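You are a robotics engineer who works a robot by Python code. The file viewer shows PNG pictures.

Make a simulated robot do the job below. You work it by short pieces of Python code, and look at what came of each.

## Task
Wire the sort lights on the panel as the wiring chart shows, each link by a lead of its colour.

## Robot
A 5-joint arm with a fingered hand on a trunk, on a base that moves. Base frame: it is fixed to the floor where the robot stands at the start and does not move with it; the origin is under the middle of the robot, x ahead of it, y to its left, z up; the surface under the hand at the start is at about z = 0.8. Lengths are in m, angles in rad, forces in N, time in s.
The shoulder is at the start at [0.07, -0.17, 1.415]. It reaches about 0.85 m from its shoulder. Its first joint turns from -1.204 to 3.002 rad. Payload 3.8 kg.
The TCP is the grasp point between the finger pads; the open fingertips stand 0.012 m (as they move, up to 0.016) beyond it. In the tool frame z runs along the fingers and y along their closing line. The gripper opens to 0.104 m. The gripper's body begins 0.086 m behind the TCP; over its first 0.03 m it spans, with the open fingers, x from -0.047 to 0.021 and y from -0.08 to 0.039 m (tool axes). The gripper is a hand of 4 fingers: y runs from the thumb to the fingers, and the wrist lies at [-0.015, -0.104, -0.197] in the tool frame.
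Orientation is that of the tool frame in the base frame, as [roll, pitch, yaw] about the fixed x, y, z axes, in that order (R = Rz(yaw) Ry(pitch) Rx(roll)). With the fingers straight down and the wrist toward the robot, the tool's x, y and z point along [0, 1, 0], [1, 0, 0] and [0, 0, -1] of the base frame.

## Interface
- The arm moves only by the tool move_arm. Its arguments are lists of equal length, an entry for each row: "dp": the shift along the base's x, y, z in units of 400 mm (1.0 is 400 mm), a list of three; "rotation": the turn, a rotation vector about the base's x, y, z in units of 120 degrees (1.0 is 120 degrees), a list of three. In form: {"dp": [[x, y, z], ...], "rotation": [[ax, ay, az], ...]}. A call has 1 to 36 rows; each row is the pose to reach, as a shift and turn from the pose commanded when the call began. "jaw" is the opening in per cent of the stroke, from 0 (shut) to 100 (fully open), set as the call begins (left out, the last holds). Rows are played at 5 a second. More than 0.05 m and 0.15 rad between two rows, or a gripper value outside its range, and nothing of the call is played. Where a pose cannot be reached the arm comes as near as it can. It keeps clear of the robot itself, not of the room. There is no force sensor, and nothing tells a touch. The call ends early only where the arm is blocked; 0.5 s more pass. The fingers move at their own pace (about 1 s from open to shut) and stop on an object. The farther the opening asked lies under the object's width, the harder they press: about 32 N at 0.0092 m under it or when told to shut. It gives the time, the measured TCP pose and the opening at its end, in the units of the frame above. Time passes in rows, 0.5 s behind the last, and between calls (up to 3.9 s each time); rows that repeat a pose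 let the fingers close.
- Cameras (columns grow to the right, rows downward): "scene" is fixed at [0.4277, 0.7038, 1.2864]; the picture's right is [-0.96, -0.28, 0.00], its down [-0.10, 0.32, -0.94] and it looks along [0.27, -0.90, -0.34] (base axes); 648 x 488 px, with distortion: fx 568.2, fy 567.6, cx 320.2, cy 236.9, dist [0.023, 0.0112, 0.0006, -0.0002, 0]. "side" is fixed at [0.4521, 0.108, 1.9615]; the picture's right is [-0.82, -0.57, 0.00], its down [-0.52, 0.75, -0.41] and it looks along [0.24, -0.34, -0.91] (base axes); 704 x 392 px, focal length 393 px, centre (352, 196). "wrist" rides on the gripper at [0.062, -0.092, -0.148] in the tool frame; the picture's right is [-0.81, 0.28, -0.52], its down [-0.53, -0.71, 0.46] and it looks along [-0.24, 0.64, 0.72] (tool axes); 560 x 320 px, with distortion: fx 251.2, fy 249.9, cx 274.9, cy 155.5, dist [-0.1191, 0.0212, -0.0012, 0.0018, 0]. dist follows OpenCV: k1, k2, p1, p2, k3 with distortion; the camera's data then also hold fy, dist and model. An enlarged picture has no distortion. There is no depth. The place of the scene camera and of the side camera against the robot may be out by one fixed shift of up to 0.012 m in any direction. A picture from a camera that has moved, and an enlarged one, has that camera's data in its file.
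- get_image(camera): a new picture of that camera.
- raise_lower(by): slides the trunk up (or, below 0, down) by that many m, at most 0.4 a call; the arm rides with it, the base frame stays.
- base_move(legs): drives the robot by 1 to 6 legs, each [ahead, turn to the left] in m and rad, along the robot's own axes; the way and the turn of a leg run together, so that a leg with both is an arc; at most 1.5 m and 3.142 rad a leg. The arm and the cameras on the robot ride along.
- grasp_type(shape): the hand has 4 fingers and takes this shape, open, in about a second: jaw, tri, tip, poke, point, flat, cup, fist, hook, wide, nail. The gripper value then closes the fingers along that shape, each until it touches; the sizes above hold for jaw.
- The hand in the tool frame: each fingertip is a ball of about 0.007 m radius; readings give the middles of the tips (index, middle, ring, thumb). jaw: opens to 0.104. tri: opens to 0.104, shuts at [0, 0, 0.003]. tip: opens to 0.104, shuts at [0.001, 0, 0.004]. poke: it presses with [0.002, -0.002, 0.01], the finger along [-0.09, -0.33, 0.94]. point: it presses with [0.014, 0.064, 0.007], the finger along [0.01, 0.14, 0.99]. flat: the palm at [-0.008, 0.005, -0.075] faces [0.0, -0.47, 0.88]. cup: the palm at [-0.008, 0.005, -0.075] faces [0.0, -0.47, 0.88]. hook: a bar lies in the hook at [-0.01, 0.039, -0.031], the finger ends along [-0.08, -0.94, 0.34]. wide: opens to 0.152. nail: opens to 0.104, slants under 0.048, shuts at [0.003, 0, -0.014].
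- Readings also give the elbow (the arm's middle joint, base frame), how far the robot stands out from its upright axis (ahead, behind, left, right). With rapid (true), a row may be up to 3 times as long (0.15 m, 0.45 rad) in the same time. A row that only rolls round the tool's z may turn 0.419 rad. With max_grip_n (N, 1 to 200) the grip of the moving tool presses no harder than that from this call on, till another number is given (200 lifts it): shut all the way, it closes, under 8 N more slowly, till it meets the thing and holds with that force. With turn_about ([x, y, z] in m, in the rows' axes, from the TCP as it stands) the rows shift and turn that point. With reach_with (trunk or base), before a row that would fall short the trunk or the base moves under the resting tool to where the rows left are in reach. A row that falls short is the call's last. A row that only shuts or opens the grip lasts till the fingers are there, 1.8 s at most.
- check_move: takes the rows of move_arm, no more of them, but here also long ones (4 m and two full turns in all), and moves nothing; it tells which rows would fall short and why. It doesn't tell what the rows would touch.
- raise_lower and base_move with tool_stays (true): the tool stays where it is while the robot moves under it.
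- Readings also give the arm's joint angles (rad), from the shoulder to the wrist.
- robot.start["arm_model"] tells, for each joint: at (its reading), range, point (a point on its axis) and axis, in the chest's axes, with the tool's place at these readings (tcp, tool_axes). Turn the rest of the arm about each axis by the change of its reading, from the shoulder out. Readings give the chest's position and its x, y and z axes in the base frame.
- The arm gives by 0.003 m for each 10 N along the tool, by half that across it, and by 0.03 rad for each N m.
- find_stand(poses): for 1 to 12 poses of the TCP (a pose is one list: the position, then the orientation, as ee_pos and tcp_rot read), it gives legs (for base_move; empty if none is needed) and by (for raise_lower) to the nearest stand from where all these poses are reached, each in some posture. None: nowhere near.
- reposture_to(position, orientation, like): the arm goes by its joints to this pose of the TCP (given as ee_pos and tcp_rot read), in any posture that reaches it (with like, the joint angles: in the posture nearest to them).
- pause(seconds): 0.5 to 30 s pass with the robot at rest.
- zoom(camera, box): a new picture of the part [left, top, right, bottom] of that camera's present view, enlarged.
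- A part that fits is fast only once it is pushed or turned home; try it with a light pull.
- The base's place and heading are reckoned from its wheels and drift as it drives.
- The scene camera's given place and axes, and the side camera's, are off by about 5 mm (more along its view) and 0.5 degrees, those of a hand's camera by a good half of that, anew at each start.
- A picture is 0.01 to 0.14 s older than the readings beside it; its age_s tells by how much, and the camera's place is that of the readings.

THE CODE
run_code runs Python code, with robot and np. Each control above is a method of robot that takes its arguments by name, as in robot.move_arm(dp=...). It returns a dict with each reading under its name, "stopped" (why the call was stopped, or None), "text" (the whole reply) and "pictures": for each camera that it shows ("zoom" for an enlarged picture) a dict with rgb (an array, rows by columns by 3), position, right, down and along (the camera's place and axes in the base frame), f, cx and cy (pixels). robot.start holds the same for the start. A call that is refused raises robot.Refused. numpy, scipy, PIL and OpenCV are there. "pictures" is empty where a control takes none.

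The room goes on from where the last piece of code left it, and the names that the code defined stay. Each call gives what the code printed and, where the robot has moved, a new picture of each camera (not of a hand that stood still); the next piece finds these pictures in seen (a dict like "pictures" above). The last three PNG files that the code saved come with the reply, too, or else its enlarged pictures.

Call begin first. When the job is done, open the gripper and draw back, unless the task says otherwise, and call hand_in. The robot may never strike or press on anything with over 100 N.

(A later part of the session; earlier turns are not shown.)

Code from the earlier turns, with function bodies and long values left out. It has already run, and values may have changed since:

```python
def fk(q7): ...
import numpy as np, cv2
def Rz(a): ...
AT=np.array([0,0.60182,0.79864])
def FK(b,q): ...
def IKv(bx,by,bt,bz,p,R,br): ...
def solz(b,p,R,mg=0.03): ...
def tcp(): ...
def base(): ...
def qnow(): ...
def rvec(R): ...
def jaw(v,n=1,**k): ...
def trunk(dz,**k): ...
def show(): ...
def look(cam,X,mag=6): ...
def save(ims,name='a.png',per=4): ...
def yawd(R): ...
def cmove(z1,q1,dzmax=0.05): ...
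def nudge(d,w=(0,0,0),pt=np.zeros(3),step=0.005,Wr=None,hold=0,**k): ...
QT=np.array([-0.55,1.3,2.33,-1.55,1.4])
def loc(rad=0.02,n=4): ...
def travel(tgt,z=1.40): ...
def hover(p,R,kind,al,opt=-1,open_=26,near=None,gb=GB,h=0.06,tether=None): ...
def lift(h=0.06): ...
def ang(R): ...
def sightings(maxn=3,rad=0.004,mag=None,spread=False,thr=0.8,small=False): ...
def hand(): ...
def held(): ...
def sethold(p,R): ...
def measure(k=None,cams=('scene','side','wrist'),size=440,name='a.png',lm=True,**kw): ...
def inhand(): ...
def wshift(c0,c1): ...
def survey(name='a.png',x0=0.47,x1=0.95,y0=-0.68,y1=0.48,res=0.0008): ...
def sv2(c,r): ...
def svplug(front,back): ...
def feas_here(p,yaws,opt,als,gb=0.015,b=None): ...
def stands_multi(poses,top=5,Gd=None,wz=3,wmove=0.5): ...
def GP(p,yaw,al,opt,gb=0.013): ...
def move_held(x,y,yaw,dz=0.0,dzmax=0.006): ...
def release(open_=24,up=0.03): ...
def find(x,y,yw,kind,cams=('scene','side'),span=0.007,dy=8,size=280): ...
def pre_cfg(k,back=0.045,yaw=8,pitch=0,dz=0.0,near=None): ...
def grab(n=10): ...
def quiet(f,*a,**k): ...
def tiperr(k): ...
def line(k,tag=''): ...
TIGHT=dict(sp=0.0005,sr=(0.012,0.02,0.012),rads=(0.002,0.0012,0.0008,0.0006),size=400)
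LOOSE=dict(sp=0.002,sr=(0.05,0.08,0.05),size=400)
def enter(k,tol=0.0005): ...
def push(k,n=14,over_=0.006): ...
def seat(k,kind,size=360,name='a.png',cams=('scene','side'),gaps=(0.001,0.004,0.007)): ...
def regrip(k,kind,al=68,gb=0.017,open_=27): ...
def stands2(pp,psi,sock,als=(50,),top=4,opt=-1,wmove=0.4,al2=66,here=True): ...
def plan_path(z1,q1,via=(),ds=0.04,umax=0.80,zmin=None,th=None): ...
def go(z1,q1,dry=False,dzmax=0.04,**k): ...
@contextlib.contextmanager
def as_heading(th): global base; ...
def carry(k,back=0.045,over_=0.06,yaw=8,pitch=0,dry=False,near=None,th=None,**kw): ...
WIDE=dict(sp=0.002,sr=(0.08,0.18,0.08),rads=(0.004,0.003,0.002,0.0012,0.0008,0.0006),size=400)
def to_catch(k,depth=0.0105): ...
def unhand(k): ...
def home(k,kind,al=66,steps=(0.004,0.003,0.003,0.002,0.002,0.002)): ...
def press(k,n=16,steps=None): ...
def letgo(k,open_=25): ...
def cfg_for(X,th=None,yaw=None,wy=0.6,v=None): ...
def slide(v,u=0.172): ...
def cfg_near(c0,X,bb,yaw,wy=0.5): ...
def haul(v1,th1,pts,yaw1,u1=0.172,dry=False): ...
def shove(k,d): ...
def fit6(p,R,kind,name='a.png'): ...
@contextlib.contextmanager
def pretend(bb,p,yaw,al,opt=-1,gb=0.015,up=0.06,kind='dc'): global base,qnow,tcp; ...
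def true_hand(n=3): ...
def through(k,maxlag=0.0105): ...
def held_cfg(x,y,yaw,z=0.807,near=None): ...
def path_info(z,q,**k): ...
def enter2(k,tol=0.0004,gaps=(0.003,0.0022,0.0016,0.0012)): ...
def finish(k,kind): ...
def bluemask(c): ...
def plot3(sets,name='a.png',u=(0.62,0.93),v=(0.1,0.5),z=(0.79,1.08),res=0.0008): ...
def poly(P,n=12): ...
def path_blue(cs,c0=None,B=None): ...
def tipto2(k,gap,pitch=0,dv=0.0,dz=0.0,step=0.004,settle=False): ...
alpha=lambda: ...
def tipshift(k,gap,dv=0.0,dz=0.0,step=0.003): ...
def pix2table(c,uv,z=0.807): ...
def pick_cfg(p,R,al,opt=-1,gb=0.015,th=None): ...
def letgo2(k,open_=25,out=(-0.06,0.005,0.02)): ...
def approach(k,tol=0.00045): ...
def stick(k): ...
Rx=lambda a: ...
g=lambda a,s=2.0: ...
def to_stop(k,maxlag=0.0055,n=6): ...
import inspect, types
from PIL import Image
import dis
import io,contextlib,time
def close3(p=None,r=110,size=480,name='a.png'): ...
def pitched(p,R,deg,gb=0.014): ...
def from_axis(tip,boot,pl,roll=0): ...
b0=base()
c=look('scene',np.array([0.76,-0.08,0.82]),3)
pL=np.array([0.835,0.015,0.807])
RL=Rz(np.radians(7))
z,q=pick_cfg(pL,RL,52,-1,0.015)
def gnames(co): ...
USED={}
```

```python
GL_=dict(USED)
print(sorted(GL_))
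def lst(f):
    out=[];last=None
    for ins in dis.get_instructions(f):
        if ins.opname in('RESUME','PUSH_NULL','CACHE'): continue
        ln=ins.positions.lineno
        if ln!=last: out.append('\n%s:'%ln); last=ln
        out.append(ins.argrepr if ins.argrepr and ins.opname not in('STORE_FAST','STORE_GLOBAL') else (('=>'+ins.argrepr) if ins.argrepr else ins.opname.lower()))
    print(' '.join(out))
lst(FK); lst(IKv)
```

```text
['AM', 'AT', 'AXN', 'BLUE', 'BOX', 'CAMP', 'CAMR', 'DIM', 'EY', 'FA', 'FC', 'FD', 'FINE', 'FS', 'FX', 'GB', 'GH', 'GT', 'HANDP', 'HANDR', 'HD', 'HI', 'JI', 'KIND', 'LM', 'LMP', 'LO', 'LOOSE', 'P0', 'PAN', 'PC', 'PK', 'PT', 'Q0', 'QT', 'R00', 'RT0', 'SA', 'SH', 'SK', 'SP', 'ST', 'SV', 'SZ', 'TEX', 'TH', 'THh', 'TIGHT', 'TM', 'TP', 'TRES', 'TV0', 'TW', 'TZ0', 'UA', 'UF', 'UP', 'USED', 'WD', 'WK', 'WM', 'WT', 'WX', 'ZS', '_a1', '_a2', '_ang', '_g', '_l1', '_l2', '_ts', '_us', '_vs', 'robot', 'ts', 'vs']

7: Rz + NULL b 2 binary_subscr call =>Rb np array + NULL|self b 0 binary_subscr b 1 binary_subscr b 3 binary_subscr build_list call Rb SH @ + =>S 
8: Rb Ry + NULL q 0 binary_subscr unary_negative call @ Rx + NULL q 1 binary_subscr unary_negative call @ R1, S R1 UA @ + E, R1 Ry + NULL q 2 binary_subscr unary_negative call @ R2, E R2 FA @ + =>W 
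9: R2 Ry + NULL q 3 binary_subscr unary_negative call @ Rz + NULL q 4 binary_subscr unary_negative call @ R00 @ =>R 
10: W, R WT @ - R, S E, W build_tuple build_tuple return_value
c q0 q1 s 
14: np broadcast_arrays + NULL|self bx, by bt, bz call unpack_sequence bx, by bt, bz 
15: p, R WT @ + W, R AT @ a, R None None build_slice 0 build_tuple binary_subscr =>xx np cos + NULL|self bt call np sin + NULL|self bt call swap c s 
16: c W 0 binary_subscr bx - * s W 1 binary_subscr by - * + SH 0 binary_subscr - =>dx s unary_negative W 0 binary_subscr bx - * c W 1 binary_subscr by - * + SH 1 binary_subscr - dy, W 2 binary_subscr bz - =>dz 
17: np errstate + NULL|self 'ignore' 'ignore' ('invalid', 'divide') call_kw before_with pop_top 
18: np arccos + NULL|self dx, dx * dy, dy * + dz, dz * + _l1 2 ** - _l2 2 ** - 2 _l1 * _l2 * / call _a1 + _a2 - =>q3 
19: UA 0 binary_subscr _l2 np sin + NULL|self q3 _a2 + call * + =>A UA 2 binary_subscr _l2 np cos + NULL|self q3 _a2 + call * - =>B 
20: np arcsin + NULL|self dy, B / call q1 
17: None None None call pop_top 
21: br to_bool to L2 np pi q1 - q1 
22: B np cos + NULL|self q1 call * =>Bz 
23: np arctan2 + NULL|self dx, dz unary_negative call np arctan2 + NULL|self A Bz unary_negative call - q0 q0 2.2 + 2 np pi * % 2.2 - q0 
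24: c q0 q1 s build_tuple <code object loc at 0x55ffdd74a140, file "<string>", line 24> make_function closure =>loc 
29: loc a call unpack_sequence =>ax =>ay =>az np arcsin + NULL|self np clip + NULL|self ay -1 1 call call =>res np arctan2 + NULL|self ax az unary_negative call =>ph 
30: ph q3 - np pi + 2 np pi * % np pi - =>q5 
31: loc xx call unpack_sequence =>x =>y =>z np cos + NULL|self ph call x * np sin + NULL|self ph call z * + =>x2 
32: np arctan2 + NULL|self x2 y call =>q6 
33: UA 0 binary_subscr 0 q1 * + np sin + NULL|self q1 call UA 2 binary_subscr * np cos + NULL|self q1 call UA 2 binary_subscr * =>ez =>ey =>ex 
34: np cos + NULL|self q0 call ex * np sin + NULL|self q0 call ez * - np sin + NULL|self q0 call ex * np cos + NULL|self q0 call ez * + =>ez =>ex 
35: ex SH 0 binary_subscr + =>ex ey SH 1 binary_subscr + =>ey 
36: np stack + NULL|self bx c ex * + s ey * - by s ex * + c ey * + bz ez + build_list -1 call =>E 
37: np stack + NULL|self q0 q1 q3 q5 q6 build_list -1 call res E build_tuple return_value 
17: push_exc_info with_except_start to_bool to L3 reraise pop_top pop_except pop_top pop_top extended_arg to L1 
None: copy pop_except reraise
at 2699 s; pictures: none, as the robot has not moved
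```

```python
lst(sightings); print(); lst(letgo); print(); lst(unhand); print(); lst(letgo2)
for c_ in sightings.__code__.co_consts:
    if hasattr(c_,'co_code'): lst(c_)
```

```text
c dist done 
3: wcam + NULL tcp + NULL call call_function_ex c build_list =>ks 
4: <code object corners at 0x7f7400508510, file "<string>", line 4> make_function =>corners 
6: LM get_iter k swap build_list swap get_iter to L5 k, small to_bool to L3 '#' k contains_op to L2 to L1 to L4 k '#0' + LM contains_op to L4 to L1 k list_append to L1 end_for pop_top swap =>k SK get_iter k swap build_list swap get_iter to L8 k, k USED contains_op to L7 to L6 k list_append to L6 end_for pop_top swap =>k + get_iter to L12 =>k 
7: lmpos + NULL k call c 'position' binary_subscr - =>d 
8: d 0 binary_subscr np linalg norm + NULL|self d call / 0.28 bool(>) to L10 to L9 wvis + NULL c corners k call call all + NULL|self call to_bool to L11 to L9 ks append + NULL|self k call pop_top to L9 
6: end_for pop_top 
9: c build_tuple <code object <lambda> at 0x7f74005604f0, file "<string>", line 9> make_function closure dist ks sort + NULL|self dist ('key',) call_kw pop_top build_list =>obs build_list done 
10: range + NULL maxn call get_iter extended_arg to L24 =>it 
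11: ks to_bool to L14 pop_top 
19: obs return_value 
12: spread to_bool to L15 done to_bool to L15 max + NULL ks dist done build_tuple <code object <lambda> at 0x7f74004409c0, file "<string>", line 12> make_function closure ('key',) call_kw to L16 ks 0 binary_subscr =>k0 
13: look + NULL 'wrist' lmpos + NULL k0 call mag copy to_bool to L17 pop_top float + NULL np clip + NULL|self dist k0 call 10 * 1.8 3.4 call call call =>z done append + NULL|self k0 call pop_top 
14: list + NULL ks call get_iter to L23 =>k 
15: proj + NULL z, corners k call call =>uv 
16: k, k0 bool(==) to L21 uv min + NULL|self call 10 bool(>) to L19 to L18 uv None None build_slice 0 build_tuple binary_subscr max + NULL|self call 549 bool(<) to L20 to L18 uv None None build_slice 1 build_tuple binary_subscr max + NULL|self call 309 bool(<) to L21 to L18 
17: ks remove + NULL|self k call pop_top find_lm + NULL z, k rad call unpack_sequence uv, s =>Xn 
18: s, thr bool(>) to L22 to L18 obs append + NULL|self k, z uv build_tuple call pop_top to L18 
14: end_for pop_top extended_arg to L13 
10: end_for pop_top 
19: obs return_value 
None: swap pop_top 
6: swap =>k reraise 
None: swap pop_top 
6: swap =>k reraise


12: max + NULL 0 HD 'cmd' binary_subscr tiperr + NULL k call 0 binary_subscr - 0.004 - call =>lag 
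13: lag 0.001 bool(>) to L1 nudge + NULL lag unary_negative 0.15 lag * -0.1 lag * build_list HD 'P' binary_subscr 0.002 ('pt', 'step') call_kw pop_top 
14: jaw + NULL open_ 4 call pop_top nudge + NULL build_list (-0.01, 0, 0.014) list_extend 0.006 ('step',) call_kw pop_top lift + NULL 0.03 call pop_top nudge + NULL build_list (-0.025, -0.025, 0.005) list_extend 0.01 ('step',) call_kw pop_top USED add + NULL|self k call pop_top None


7: jaw + NULL 26 4 call pop_top nudge + NULL build_list (-0.012, 0, 0.012) list_extend 0.006 ('step',) call_kw pop_top lift + NULL 0.02 call pop_top USED add + NULL|self k call pop_top None


5: max + NULL 0 HD 'cmd' binary_subscr tiperr + NULL k call 0 binary_subscr - 0.004 - call =>lag 
6: lag 0.001 bool(>) to L1 nudge + NULL lag unary_negative 0.15 lag * -0.1 lag * build_list HD 'P' binary_subscr 0.002 ('pt', 'step') call_kw pop_top 
7: jaw + NULL open_ 4 call pop_top nudge + NULL build_list (-0.01, 0, 0.014) list_extend 0.006 ('step',) call_kw pop_top lift + NULL 0.03 call pop_top nudge + NULL list + NULL out call 0.01 ('step',) call_kw pop_top USED add + NULL|self k call pop_top None

5: k LM contains_op to L1 LM k binary_subscr 1 None binary_slice to L2 (0.024, 0.022) unpack_sequence w, h lmpos + NULL k call np array + NULL|self (-0.85, 0.85) get_iter a b swap build_list swap get_iter to L6 =>a (-0.85, 0.85) get_iter get_iter to L5 =>b 0 a, w * 2 / b, h * 2 / build_list list_append to L4 end_for pop_top to L3 end_for pop_top swap =>b =>a call + return_value 
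None: swap pop_top 
5: swap =>b =>a reraise
copy_free_vars 
9: np linalg norm + NULL|self lmpos + NULL k call c 'position' binary_subscr - call return_value
copy_free_vars k 
12: min + NULL k build_tuple <code object <genexpr> at 0x7f7400861370, file "<string>", line 12> make_function closure done get_iter call call dist k call 1.5 ** / return_value
at 2699 s; pictures: none, as the robot has not moved
```

```python
USED={'H1','LB_hub','EB','LB_eye','EA','LA_eye','HDC','BAT','EC','H2','H3'}
R00=fk(np.zeros(7))[1]
print(R00,AT,R00.T@np.array([0,0,1.]))
pf,Rf,_=FK(base(),qnow()); pm,Rm=tcp()
print((pf-pm)*1000,np.degrees(rvec(Rf@Rm.T)))
print(solz(base()[:3],pm,Rm), base()[3], qnow())
PROT=set(GL_); _SNAP={n_:globals()[n_] for n_ in PROT if n_ not in ('ST','GT','PAN','USED')}
def guard():
    for n_,v_ in _SNAP.items():
        if globals()[n_] is not v_: print('REBOUND',n_)
```

```text
[[-0.      0.7987 -0.6017]
 [ 1.     -0.0001 -0.0002]
 [-0.0002 -0.6017 -0.7987]] [0.     0.6018 0.7986] [-0.0002 -0.6017 -0.7987]
[-0.9193 -0.5743 -1.0997] [-0.1817  0.0704  0.0229]
[(1.1173417083049035, array([-0.6874,  2.1491,  1.9612, -0.5533,  1.2527]), 1, array([ 0.6746, -0.3123,  1.242 ]), np.float64(-3.0749885533573584))] 1.1179 [-0.691  2.15   1.963 -0.555  1.253]
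at 2699 s; pictures: none, as the robot has not moved
```

```python
zL,qL=pick_cfg(pL,RL,52,-1,0.015); print(zL,qL)
go(zL+0.05,qL,dry=True)
go(zL+0.05,qL); show(); print(alpha())
measure(None,**LOOSE); print(held()[0],ang(held()[1])); guard()
```

```text
1.007259920375573 [-0.6389  2.2034  2.0226 -0.6491  1.172 ]
clear 0.052
[[0.82 0.82 0.82]
 [0.   0.01 0.01]
 [0.88 0.87 0.86]]
lean [46, 49, 52]
tcp [0.8172 0.0131 0.8612] base [ 0.1763 -0.2787  1.0549] hd 61.2 q [-0.637  2.203  2.025 -0.651  1.175] w 0.0057
51.91026606515652
landmarks (4, 4, 0.03) off [0.3 0.4 0. ] [-0.02 -0.12  0.07]
moved in hand [0.7 0.4 0.9] [-0.5 -5.2 -0.5] ['143/156(pin 63)', '34/102(pin 29)', '95/105(pin 0)'] wrist off [ 0.3 -0.2 -0.4]
[0.8321 0.0164 0.8625] yaw 8.3 nose-up 25.7 roll -4.7
at 2704 s; pictures: scene, wrist, side, a.png
```

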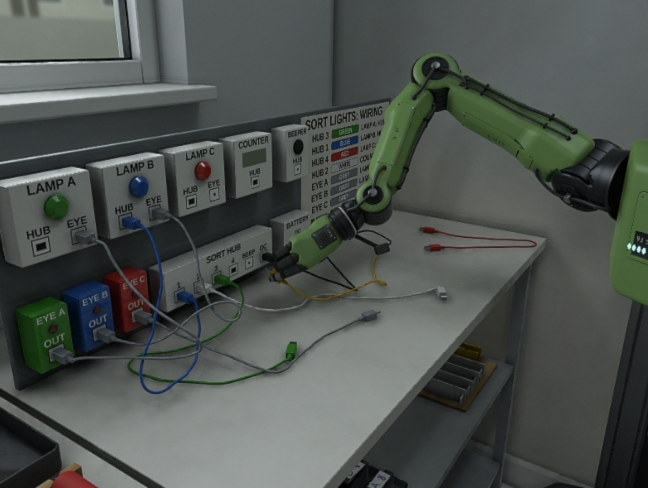

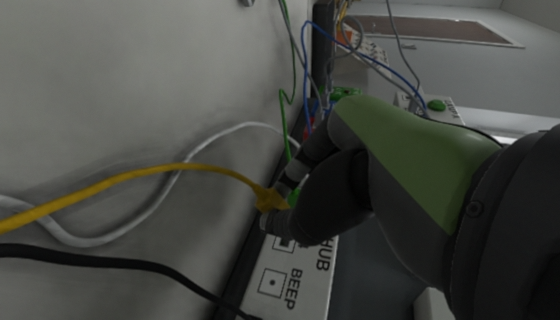

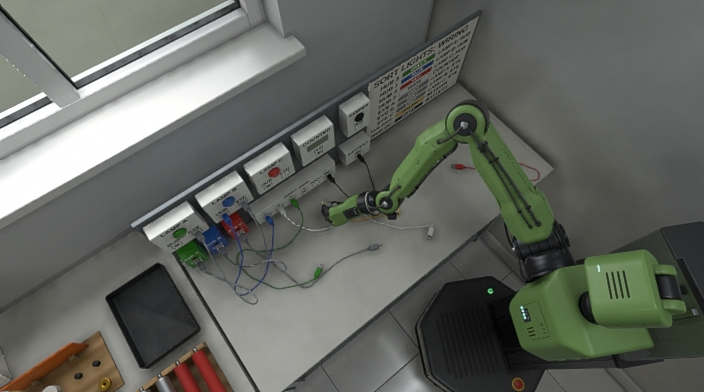

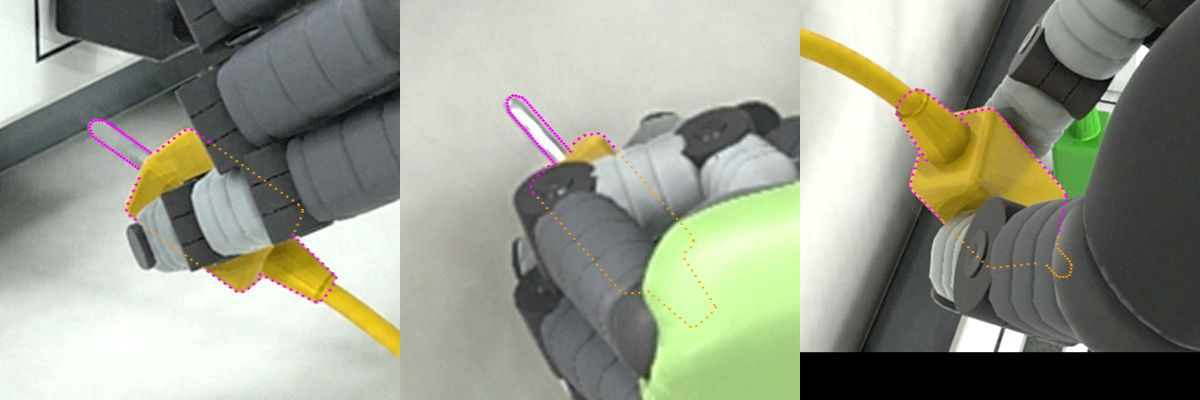

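```python
def pinchz():
    p_,R_=held(); return (p_-0.015*R_[:,0])[2]
trunk(0.815-pinchz()); print(pinchz())
nudge(np.array([0,0,0.8065-pinchz()]),step=0.002); print(pinchz()); show()
p,R=held(); ph=p-0.015*R[:,0]
R=Rz(np.radians(yawd(R))); p=ph+0.015*R[:,0]; p[2]=0.807
sethold(p,R); measure(None,**LOOSE); print(held()[0],ang(held()[1]))
```

```text
0.8149905131232015
0.8050636259064768
tcp [0.8162 0.0142 0.8103] base [ 0.1764 -0.2786  1.0129] hd 61.2 q [-0.668  2.232  2.016 -0.654  1.21 ] w 0.0087
landmarks (4, 4, 0.02) off [ 0.2 -0.   0.4] [-0.08 -0.1  -0.07]
moved in hand [-1.2 -1.4 -0.6] [-1.2 -0.2 -1. ] ['110/114(pin 57)', '68/85(pin 52)', '73/89(pin 0)'] wrist off [-0.1  0.1  0.2]
[0.8308 0.016  0.8074] yaw 7.2 nose-up -0.0 roll -1.3
at 2707 s; pictures: scene, wrist, side, a.png
```

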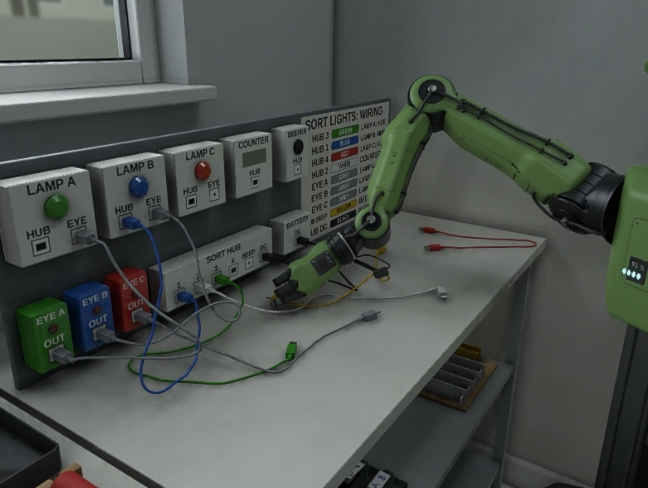

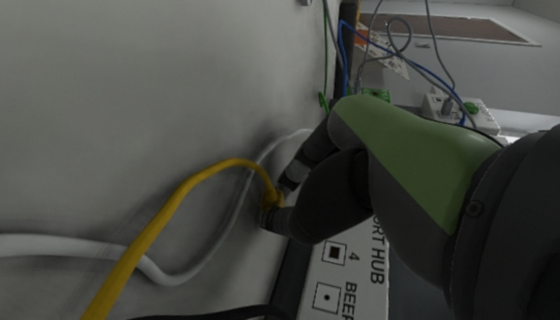

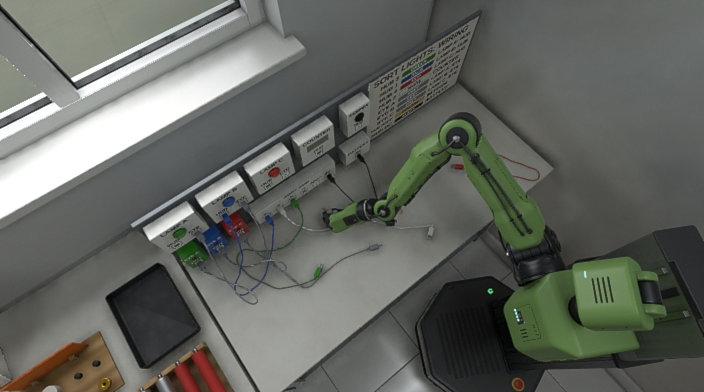

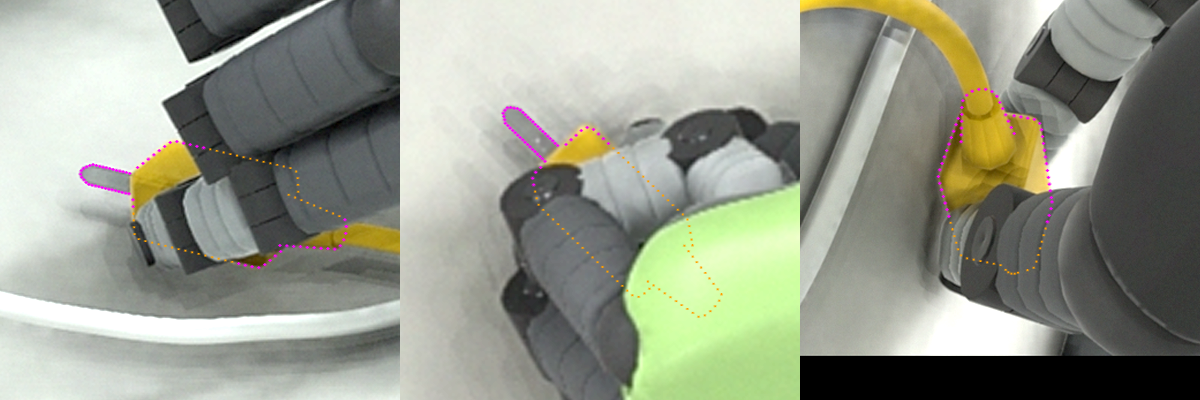

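```python
jaw(0,2,max_grip_n=12)
lift(0.045)
z,q=pre_cfg('HBEEP',0.04,2,1); print(z,q,base()[3],qnow())
cmove(z,q,0.02)
measure('HBEEP',**WIDE); measure('HBEEP',**TIGHT); print(alpha())
```

```text
1.0703900721412452 [-0.6844  2.1562  1.9482 -0.6716  1.1869] 1.0566 [-0.661  2.227  2.018 -0.653  1.204]
landmarks (19, 19, 0.04) off [-0.2  0.6 -0.3] [-0.02 -0.2   0.01]
moved in hand [-0.6 -0.2  0.6] [-0.8 -3.1  0.8] ['89/117(pin 35)', '69/77(pin 60)', '79/89(pin 0)'] wrist off [0.1 0.1 0.2]
tip-socket (u,v,z) mm [-25.1  -0.8   2.2] face [-39.   -1.4   1.2] yaw 2.7 nose-up 4.1 roll -1.1
landmarks (19, 19, 0.04) off [-0.2  0.5 -0.2] [-0.03 -0.2   0.02]
moved in hand [0. 0. 0.] [-0.  -0.   0.1] ['93/117(pin 37)', '63/79(pin 53)', '80/88(pin 0)'] wrist off [0.1 0.1 0.1]
tip-socket (u,v,z) mm [-25.1  -0.7   2.2] face [-39.   -1.4   1.2] yaw 2.7 nose-up 4.1 roll -1.1
52.314556270565554
at 2712 s; pictures: scene, wrist, side, a.png
```

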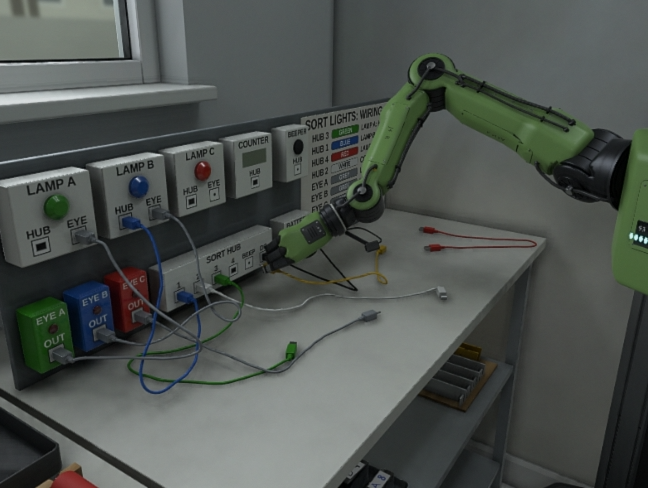

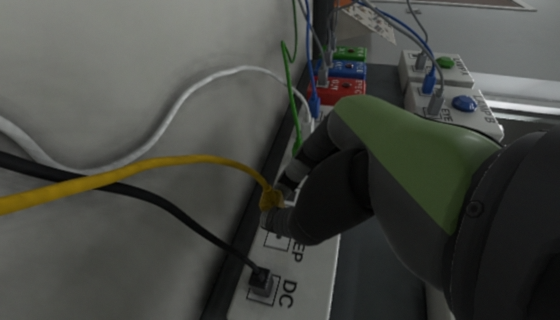

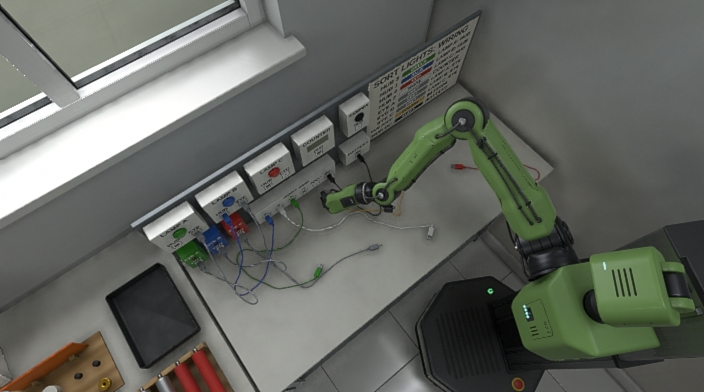

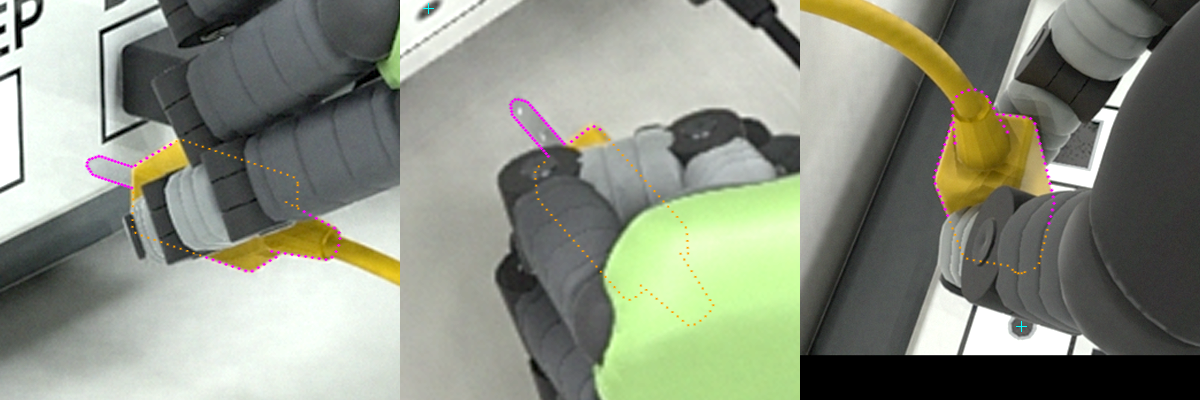

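```python
okA=approach('HBEEP',0.0004); print(okA); show(); print(alpha())
```

```text
aligned tip [-13.1   1.3   0.8] face -27.1 yaw 0.9 nose-up 1.6 roll 0.9 | [-0.1  0.1  0.2] [ 0.1 -1.2  0.3] ['94/107(pin 36)', '22/42(pin 22)', '81/91(pin 0)']  LM
8 tip [-7.3 -0.3  0.5] face -21.3 yaw 0.4 nose-up 1.2 roll 1.2 | [-0.1 -0.2  0.1] [-0.  -0.2 -0.2] ['93/105(pin 35)', '19/35(pin 19)', '78/90(pin 0)']  LM
near tip [-5.5  0.1 -0.3] face -19.5 yaw 0.2 nose-up 1.2 roll 0.9 | [0.1 0.  0. ] [-0.1 -0.2 -0.1] ['93/105(pin 35)', '18/36(pin 18)', '82/90(pin 0)']  LM
True
tcp [ 0.8733 -0.008   0.8597] base [ 0.1761 -0.279   1.0793] hd 61.2 q [-0.721  2.171  1.843 -0.565  1.3  ] w 0.0074
47.89298654747716
at 2717 s; pictures: scene, wrist, side, a.png
```

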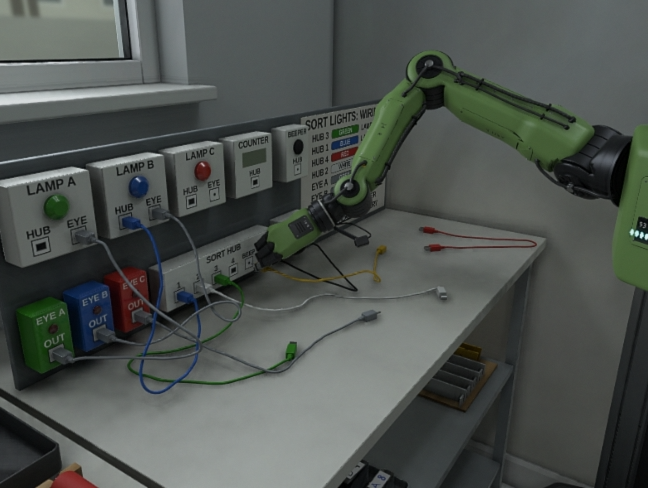

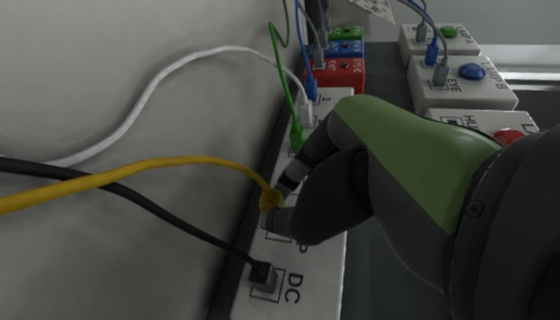

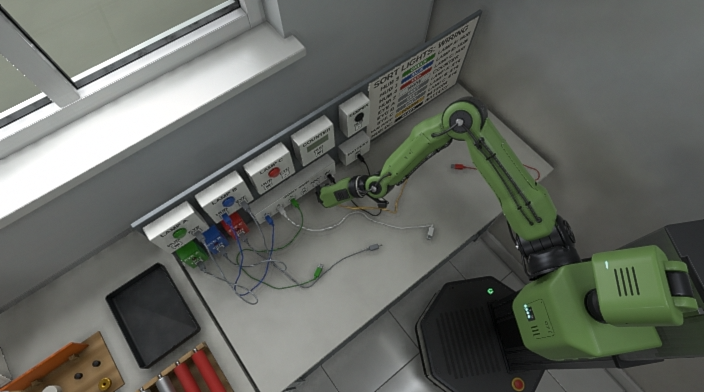

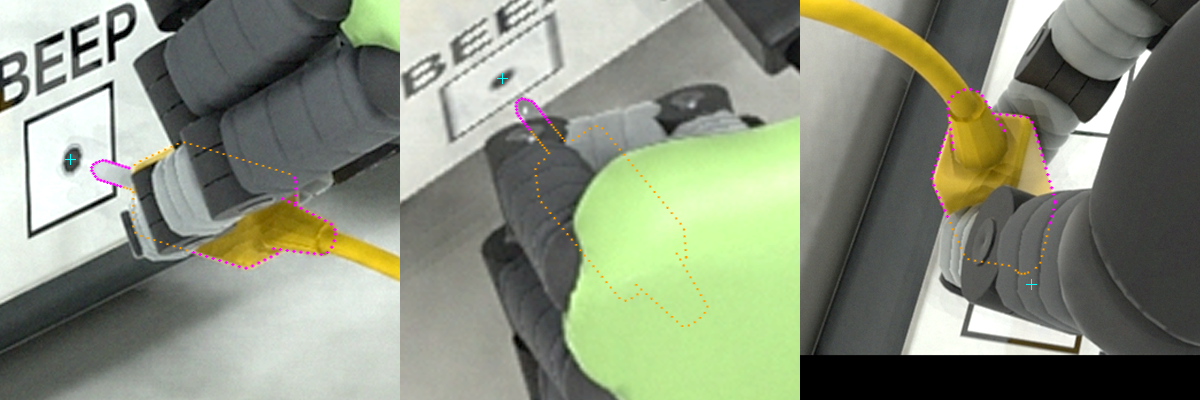

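```python
okS=stick('HBEEP'); print(okS)
if okS: through('HBEEP',0.011)
show()
```

```text
entered tip [3.6 0.5 0.1] face -10.4 yaw 1.1 nose-up 1.6 roll -0.3 | [-0.5  0.7  0. ] [-0.8 -0.4  1. ] ['59/65(pin 0)', '0/0(pin 0)', '84/93(pin 0)']  LM
w 6.9 index [ 0.9 10.7  3.6] thumb [ 1.3 -9.9  3.1]
True
cmd 6.5 tip [ 4.6  0.5 -0.1] face -9.4 yaw 0.4 nose-up 0.9 roll -2.9 | [-0.6 -0.  -0.1] [-2.7  0.6 -0.8] ['58/65(pin 0)', '0/0(pin 0)', '82/93(pin 0)']  
    w 6.9 index [ 1.  11.3  4.1] thumb [  0.2 -10.1   2.6]
cmd 8.5 tip [ 6.8  0.4 -0.1] face -7.2 yaw 0.2 nose-up 0.2 roll -4.8 | [ 0.2 -0.1 -0.1] [-1.7  0.6  0. ] ['56/63(pin 0)', '0/0(pin 0)', '78/87(pin 0)']  LM
    w 6.9 index [ 1.  11.3  4.1] thumb [  0.2 -10.1   2.6]
cmd 10.5 tip [ 7.3  0.1 -0.1] face -6.7 yaw -0.5 nose-up -0.9 roll -4.2 | [-0.1 -0.4 -0.3] [ 0.5  1.1 -0.8] ['52/64(pin 0)', '0/0(pin 0)', '79/89(pin 0)']  LM
    w 6.9 index [ 1.  11.3  4.1] thumb [  0.2 -10.2   2.7]
cmd 12.5 tip [7.9 0.1 0.1] face -6.1 yaw -0.7 nose-up 0.5 roll -3.2 | [-0.8  0.1 -0. ] [ 1.1 -1.5 -0.2] ['54/67(pin 0)', '0/0(pin 0)', '81/93(pin 0)']  LM
    w 6.7 index [ 1.  11.3  4.1] thumb [ 2.  -9.6  2.6]
cmd 14.0 tip [ 8.2 -0.   0.3] face -5.8 yaw -0.1 nose-up -0.7 roll -0.3 | [-0.1  0.1  0.2] [2.9 1.2 0.5] ['56/66(pin 0)', '0/0(pin 0)', '83/90(pin 0)']  LM
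    w 6.9 index [ 0.4 11.   4.4] thumb [ 2.  -9.6  2.6]
cmd 15.5 tip [ 8.5 -0.   0.1] face -5.5 yaw 0.6 nose-up -1.0 roll 0.4 | [ 0.2  0.5 -0. ] [0.5 0.2 0.5] ['53/69(pin 0)', '0/0(pin 0)', '81/89(pin 0)']  
    w 7.3 index [ 0.4 11.   4.4] thumb [ 1.4 -8.8  3.5]
cmd 17.0 tip [ 9.   0.2 -0.1] face -5.0 yaw 1.4 nose-up 0.5 roll -6.1 | [-0.4  0.2 -0.1] [-6.3 -2.   1.1] ['61/71(pin 0)', '0/0(pin 0)', '83/90(pin 0)']  LM
    w 6.8 index [ 2.7 10.7  3.9] thumb [ 0.6 -8.3  1.5]
cmd 18.5 tip [12.1  0.1  0.2] face -1.9 yaw 1.0 nose-up 0.4 roll -7.4 | [-0.1 -0.3  0.1] [-1.3  0.1 -0.3] ['56/71(pin 0)', '0/0(pin 0)', '78/90(pin 0)']  LM
    w 6.8 index [ 2.7 10.7  3.9] thumb [ 0.6 -8.3  1.5]
tcp [ 0.8929 -0.0102  0.8603] base [ 0.1744 -0.2773  1.079 ] hd 61.2 q [-0.742  2.182  1.756 -0.483  1.318] w 0.0068
at 2725 s; pictures: scene, wrist, side, a.png
```

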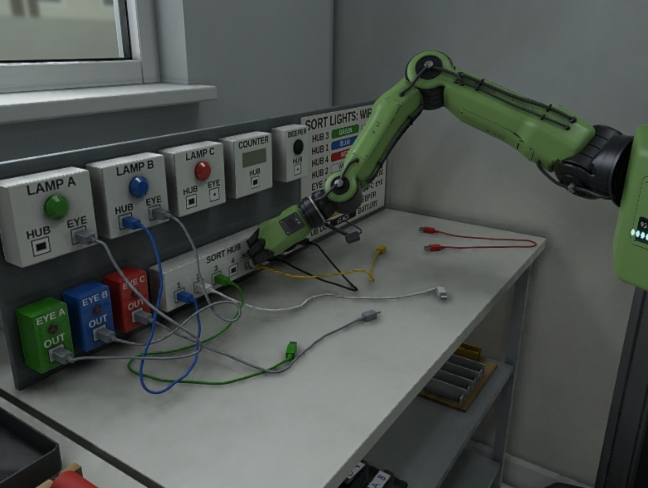

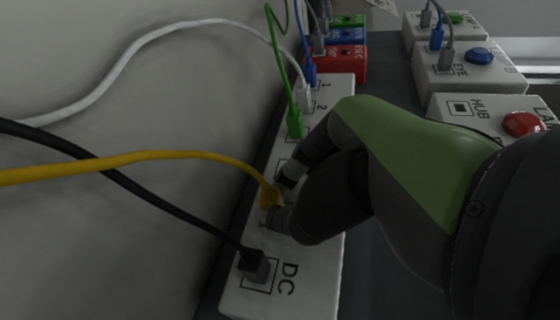

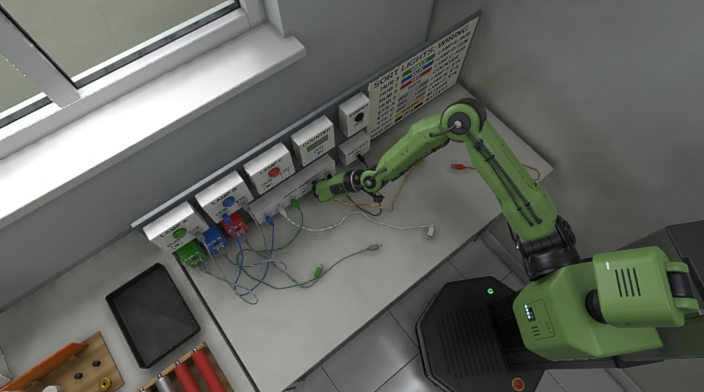

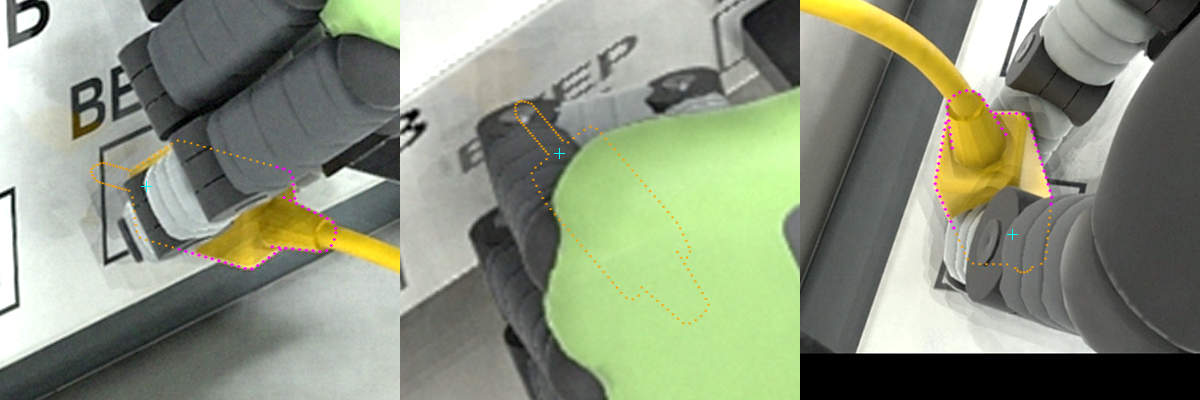

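```python
shove('HBEEP',0.0016); shove('HBEEP',0.0016)
letgo('HBEEP',23)
print(seat('HBEEP','jack',cams=('scene','side'))); show()
```

```text
cmd 20.1 tip [13.3 -0.   0.5] face -0.7 yaw 0.6 nose-up -0.7 roll -1.9 | [-0.1 -0.5  0.1] [ 5.6  1.2 -0.6] ['55/69(pin 0)', '0/0(pin 0)', '78/87(pin 0)']  LM
    w 6.7 index [ 0.9 10.7  3.4] thumb [ 2.1 -9.6  3.1]
cmd 21.7 tip [13.6 -0.1  0.3] face -0.4 yaw 0.6 nose-up -0.1 roll -0.9 | [-0.4 -0.2 -0. ] [ 1.1 -0.7 -0.4] ['59/70(pin 0)', '0/0(pin 0)', '76/86(pin 0)']  LM
    w 6.8 index [ 0.9 10.7  3.4] thumb [ 2.1 -9.6  3.1]
HBEEP face [-0.5  0.2  0.3] yaw 0.6 nose-up -0.3 roll 3.8 ['103/114(pin 0)', '93/124(pin 0)']
[array([[[255, 255, 255],
        [255, 255, 255],
        [255, 255, 255],
        ...,
        [235, 246, 239],
        [235, 248, 239],
        [235, 248, 239]],

       [[255, 255, 255],
        [255, 255, 255],
        [255, 255, 255],
        ...,
        [235, 246, 239],
        [235, 248, 239],
        [235, 248, 239]],

       [[255, 255, 255],
        [255, 255, 255],
        [255, 255, 255],
        ...,
        [232, 246, 237],
        [232, 246, 237],
        [232, 246, 237]],

       ...,

       [[ 56,  59,  59],
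        [ 56,  62,  59],
        [ 56,  62,  59],
        ...,
        [174, 181, 174],
        [174, 181, 174],
        [174, 184, 174]],

       [[ 59,  59,  62],
        [ 56,  59,  59],
        [ 52,  59,  56],
        ...,
        [174, 181, 174],
        [174, 184, 174],
        [174, 184, 174]],

       [[ 59,  62,  62],
        [ 56,  59,  59],
        [ 52,  56,  56],
        ...,
        [174, 181, 174],
        [174, 184, 174],
        [174, 184, 174]]], shape=(360, 360, 3), dtype=uint8), array([[[247, 253, 247],
        [247, 251, 245],
        [247, 251, 245],
        ...,
        [ 22,  26,  29],
        [ 22,  22,  26],
        [ 18,  18,  22]],

       [[249, 253, 247],
        [249, 253, 247],
        [247, 251, 245],
        ...,
        [ 22,  22,  26],
        [ 18,  18,  22],
        [ 14,  18,  22]],

       [[249, 253, 247],
        [249, 253, 247],
        [247, 251, 245],
        ...,
        [ 29,  29,  32],
        [ 29,  29,  32],
        [ 29,  29,  32]],

       ...,

       [[135, 139, 130],
        [135, 139, 130],
        [135, 137, 130],
        ...,
        [144, 128,  91],
        [135, 123,  91],
        [128, 118,  96]],

       [[135, 137, 128],
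        [135, 137, 128],
        [135, 137, 128],
        ...,
        [150, 135,  89],
        [146, 130,  94],
        [137, 125,  96]],

       [[135, 137, 128],
        [135, 137, 128],
        [135, 137, 128],
        ...,
        [159, 139,  86],
        [155, 137,  91],
        [146, 132,  94]]], shape=(360, 360, 3), dtype=uint8)]
tcp [ 0.8614 -0.0331  0.9107] base [ 0.1766 -0.279   1.1112] hd 61.2 q [-0.525  1.895  1.988 -0.689  0.983] w 0.0224
at 2733 s; pictures: scene, wrist, side, a.png
```

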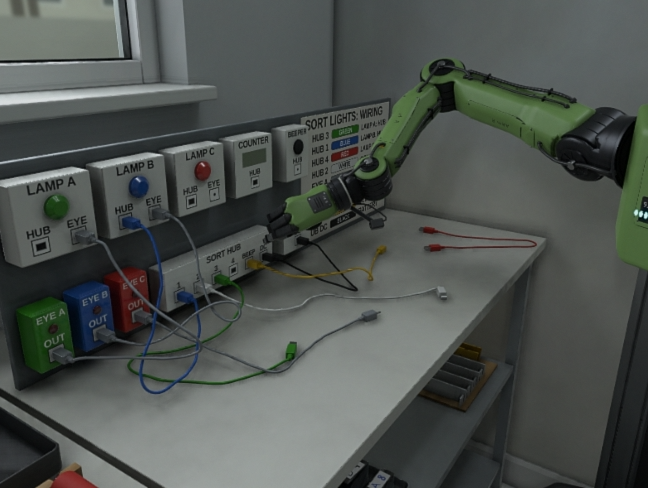

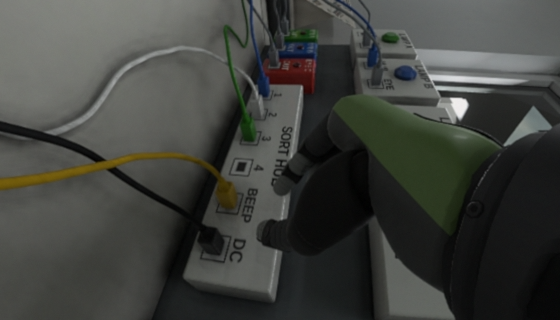

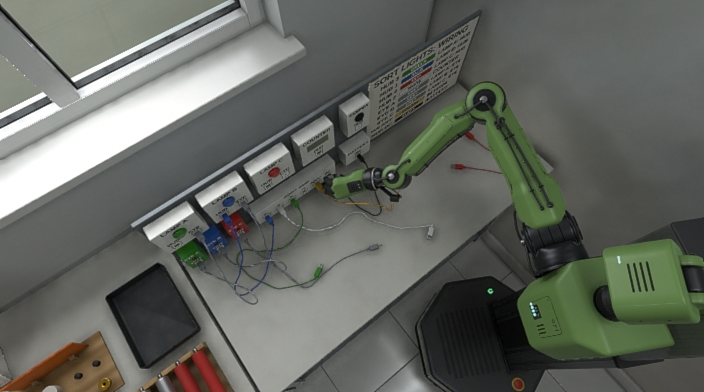

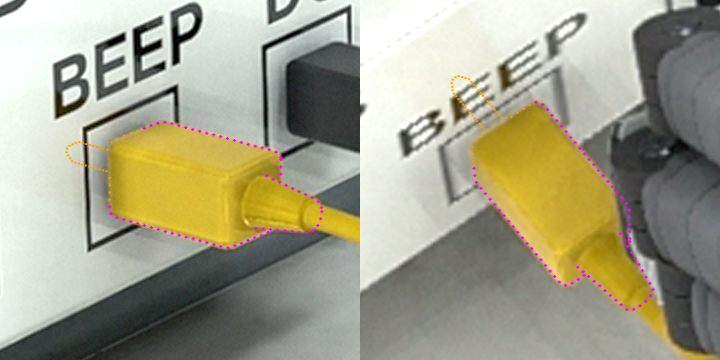

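```python
nudge(np.array([-0.04,-0.01,0.02]),step=0.01)
go(1.40,QT,via=[(0.77,-0.06,1.02)],dry=True)
go(1.40,QT,via=[(0.77,-0.06,1.02)])
loc(0.01)
c=look('scene',np.array([0.74,-0.25,0.82]),4); Image.fromarray(g(c['rgb'])).save('a.png')
c2=look('side',np.array([0.74,-0.25,0.82]),3); Image.fromarray(g(c2['rgb'])).save('b.png')
```

```text
clear 0.075
[[ 0.81  0.8   0.78  0.77  0.77  0.77  0.76  0.76  0.76  0.76]
 [-0.05 -0.05 -0.06 -0.06 -0.08 -0.1  -0.12 -0.14 -0.16 -0.19]
 [ 0.95  0.97  0.99  1.01  1.03  1.04  1.05  1.06  1.07  1.08]]
lean [54, 51, 47, 44, 40, 37, 34, 31, 29, 27]
loc (10, 10, 0.04) shift [-0.6  1.2 -0.6] [-0.1   0.05  0.04]
at 2757 s; pictures: scene, wrist, side, a.png, b.png
```

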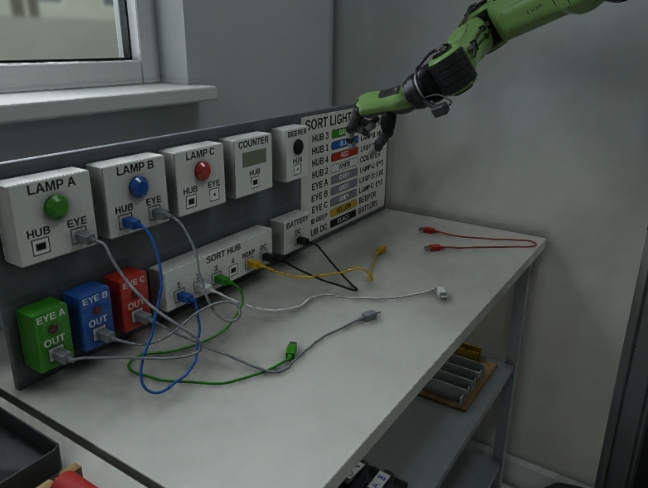

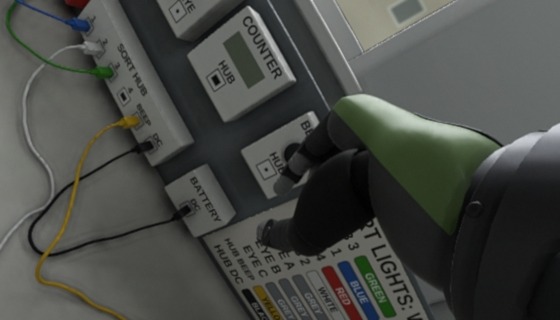

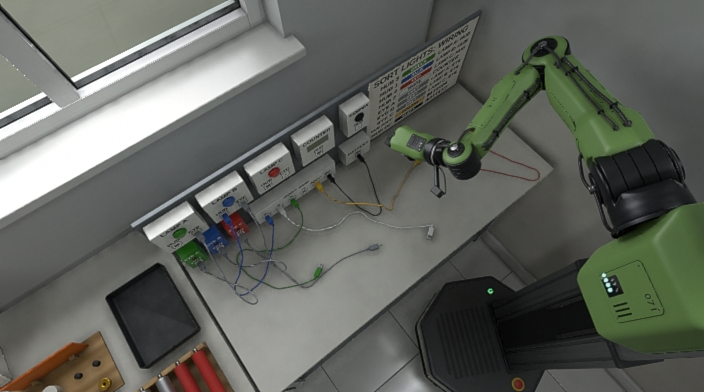

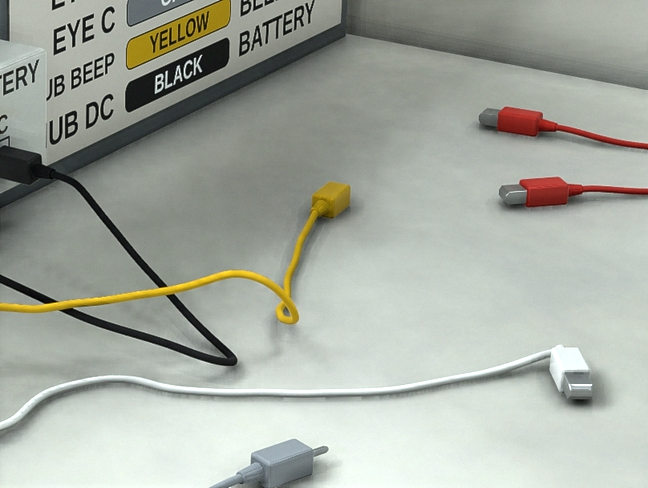

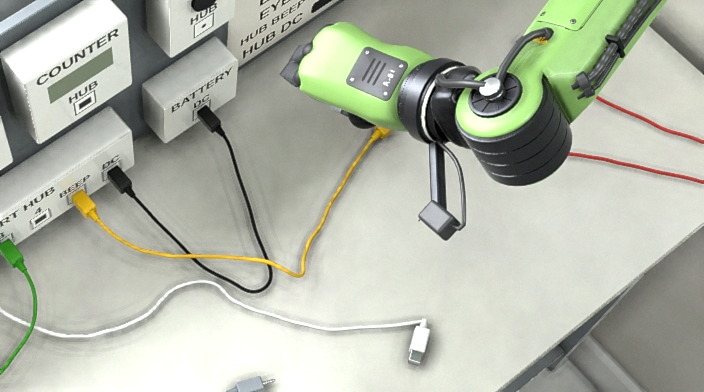

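```python
pa=pix2table(c,(341,196)); pb=pix2table(c,(322,204)); print(pa,pb)
yw=np.degrees(np.arctan2(pa[1]-pb[1],pa[0]-pb[0])); print(yw)
p,R,ims=find(pa[0],pa[1],yw,'jack',cams=('scene',),span=0.012,dy=15)
save(ims,'a.png',3); y1,Ry1=p,R
stands2(p,np.radians(yawd(R)),'BEEPER',als=(50,),top=5)
stands_multi([[GP(p,yawd(R),51,-1,0.015)]],top=5)
```

```text
[ 0.7834 -0.3531  0.807 ] [ 0.7863 -0.3346  0.807 ]
-98.90410926507892
plug [ 0.7867 -0.3572  0.807 ] -84.9 [0.88]
2.07 al 50 at 0.175 -0.36 pick 80 z 1.32 q [-0.46  0.85  1.51 -1.67  1.14] | plug 50 z 1.20 q [-0.63  2.29  1.86 -0.37  1.27] drift 1.0 | z2 1.11
2.29 al 50 at 0.130 -0.36 pick 75 z 1.28 q [-0.32  0.91  1.48 -1.67  0.98] | plug 50 z 1.17 q [-0.63  2.31  1.67 -0.18  1.3 ] drift 1.4 | z2 1.09
2.32 al 50 at 0.175 -0.33 pick 75 z 1.29 q [-0.48  0.89  1.62 -1.71  1.1 ] | plug 50 z 1.22 q [-0.62  2.14  1.89 -0.39  1.12] drift 1.2 | z2 1.13
2.37 al 50 at 0.175 -0.30 pick 70 z 1.27 q [-0.49  0.93  1.72 -1.74  1.07] | plug 45 z 1.19 q [-0.57  2.23  1.89 -0.31  1.16] drift 1.4 | z2 1.10
2.55 al 50 at 0.130 -0.30 pick 65 z 1.23 q [-0.31  0.98  1.68 -1.74  0.87] | plug 45 z 1.15 q [-0.57  2.29  1.7  -0.11  1.22] drift 1.7 | z2 1.07
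2.89 al 50 at 0.177 -0.28 (here) pick 70 z 1.28 q [-0.55  0.93  1.69 -1.68  1.11] | plug 45 z 1.21 q [-0.57  2.11  1.91 -0.33  1.05] drift 1.7 | z2 1.13
0.06 stand 0.14 -0.24 60 [['1.22a m0.31 e1.75']]
0.07 stand 0.14 -0.27 65 [['1.25a m0.32 e1.68']]
0.07 stand 0.18 -0.24 65 [['1.26a m0.31 e1.78']]
0.08 stand 0.18 -0.21 60 [['1.24a m0.31 e1.84']]
0.09 stand 0.18 -0.27 70 [['1.28a m0.32 e1.70']]
1.22 stand 0.18 -0.28 61 (here) [['1.19a m0.10 e1.93']]
at 2757 s; pictures: a.png
```

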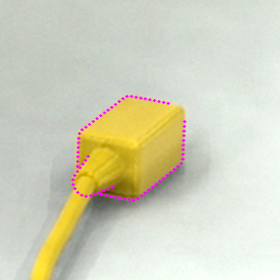

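```python
travel((0.175,-0.34,78),1.42)
p,R,ims=find(y1[0],y1[1],yawd(Ry1),'jack',cams=('scene','side'),span=0.008,dy=10)
save(ims,'a.png',3); y1,Ry1=p,R
feas_here(y1,[yawd(Ry1)],-1,[50,52,54],0.017)
```

```text
legs [[0.0, 0.509], [-0.062, 0.0], [0.0, -0.216]]
loc (21, 21, 0.04) shift [-1.2  3.8  0. ] [-0.29 -0.06  0.29]
loc (14, 14, 0.05) shift [ 0.2 -0.1 -0. ] [-0.29 -0.05  0.02]
tcp [ 0.7061 -0.0822  1.0985] base [ 0.1755 -0.3371  1.4215] hd 77.8 q [-0.552  1.299  2.33  -1.548  1.403] w 0.0224
plug [ 0.787  -0.3573  0.807 ] -84.7 [0.9, 0.46]
  -84 1.31a      |1.30a      |1.29a
at 2764 s; pictures: scene, wrist, side, a.png
```

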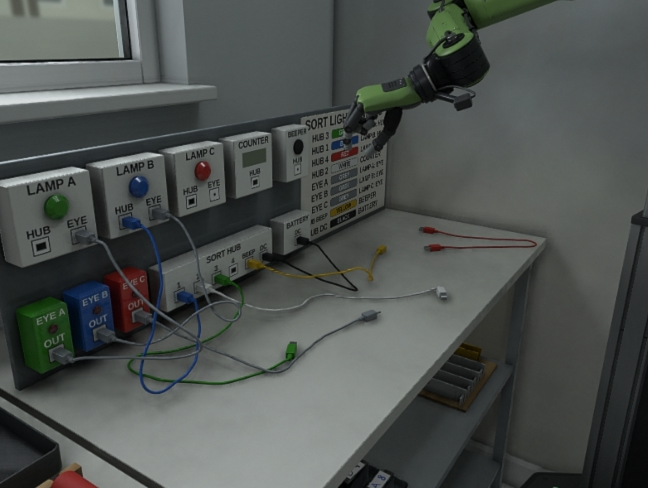

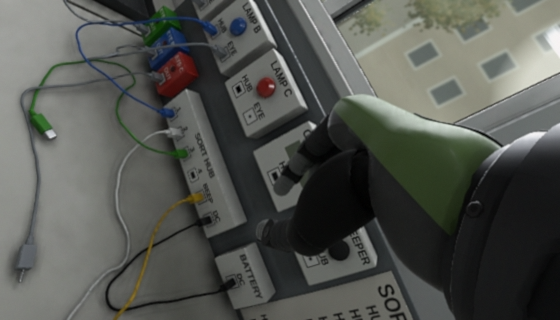

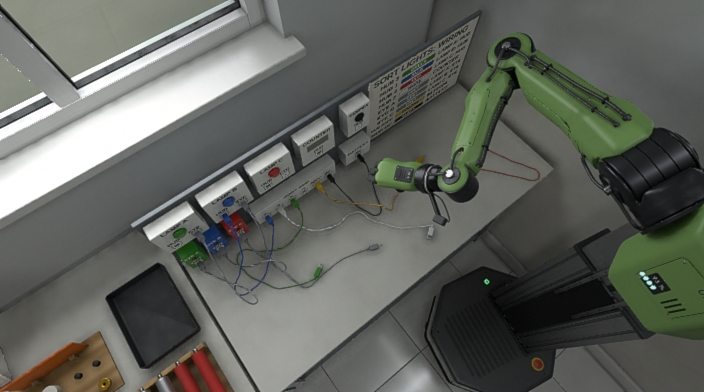

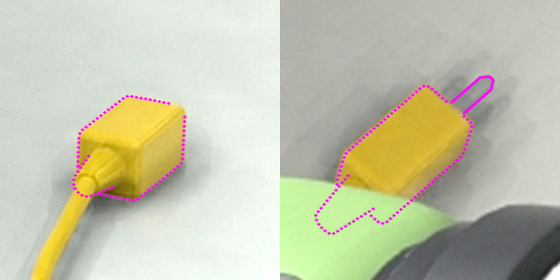

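```python
z,q=pick_cfg(y1,Ry1,52,-1,0.017); print(z,q)
go(z+0.07,q,dry=True)
save(hover(y1,Ry1,'jack',52,gb=0.017),'a.png',3); show()
```

```text
1.2986277835394062 [-0.4901  0.8804  1.579  -1.7172  1.1137]
clear 0.072
[[ 0.71  0.72  0.73  0.74  0.75  0.76  0.77  0.78  0.79]
 [-0.11 -0.14 -0.17 -0.2  -0.22 -0.25 -0.28 -0.31 -0.34]
 [ 1.08  1.05  1.03  1.    0.98  0.95  0.93  0.91  0.88]]
lean [27, 29, 31, 33, 36, 40, 44, 48, 52]
pick cfg 1.299 [-0.4901  0.8804  1.579  -1.7172  1.1137] [0.021 0.186 0.124 0.088]
off [-0.2212  1.1505  0.1977] [0.88] (array([-0.5,  1.4,  1.3]), array([-0.24, -0.18, -0.01]))
tcp [ 0.7847 -0.3366  0.835 ] base [ 0.1752 -0.3352  1.3205] hd 77.8 q [-0.489  0.881  1.58  -1.723  1.112] w 0.0235
at 2779 s; pictures: scene, wrist, side, a.png
```

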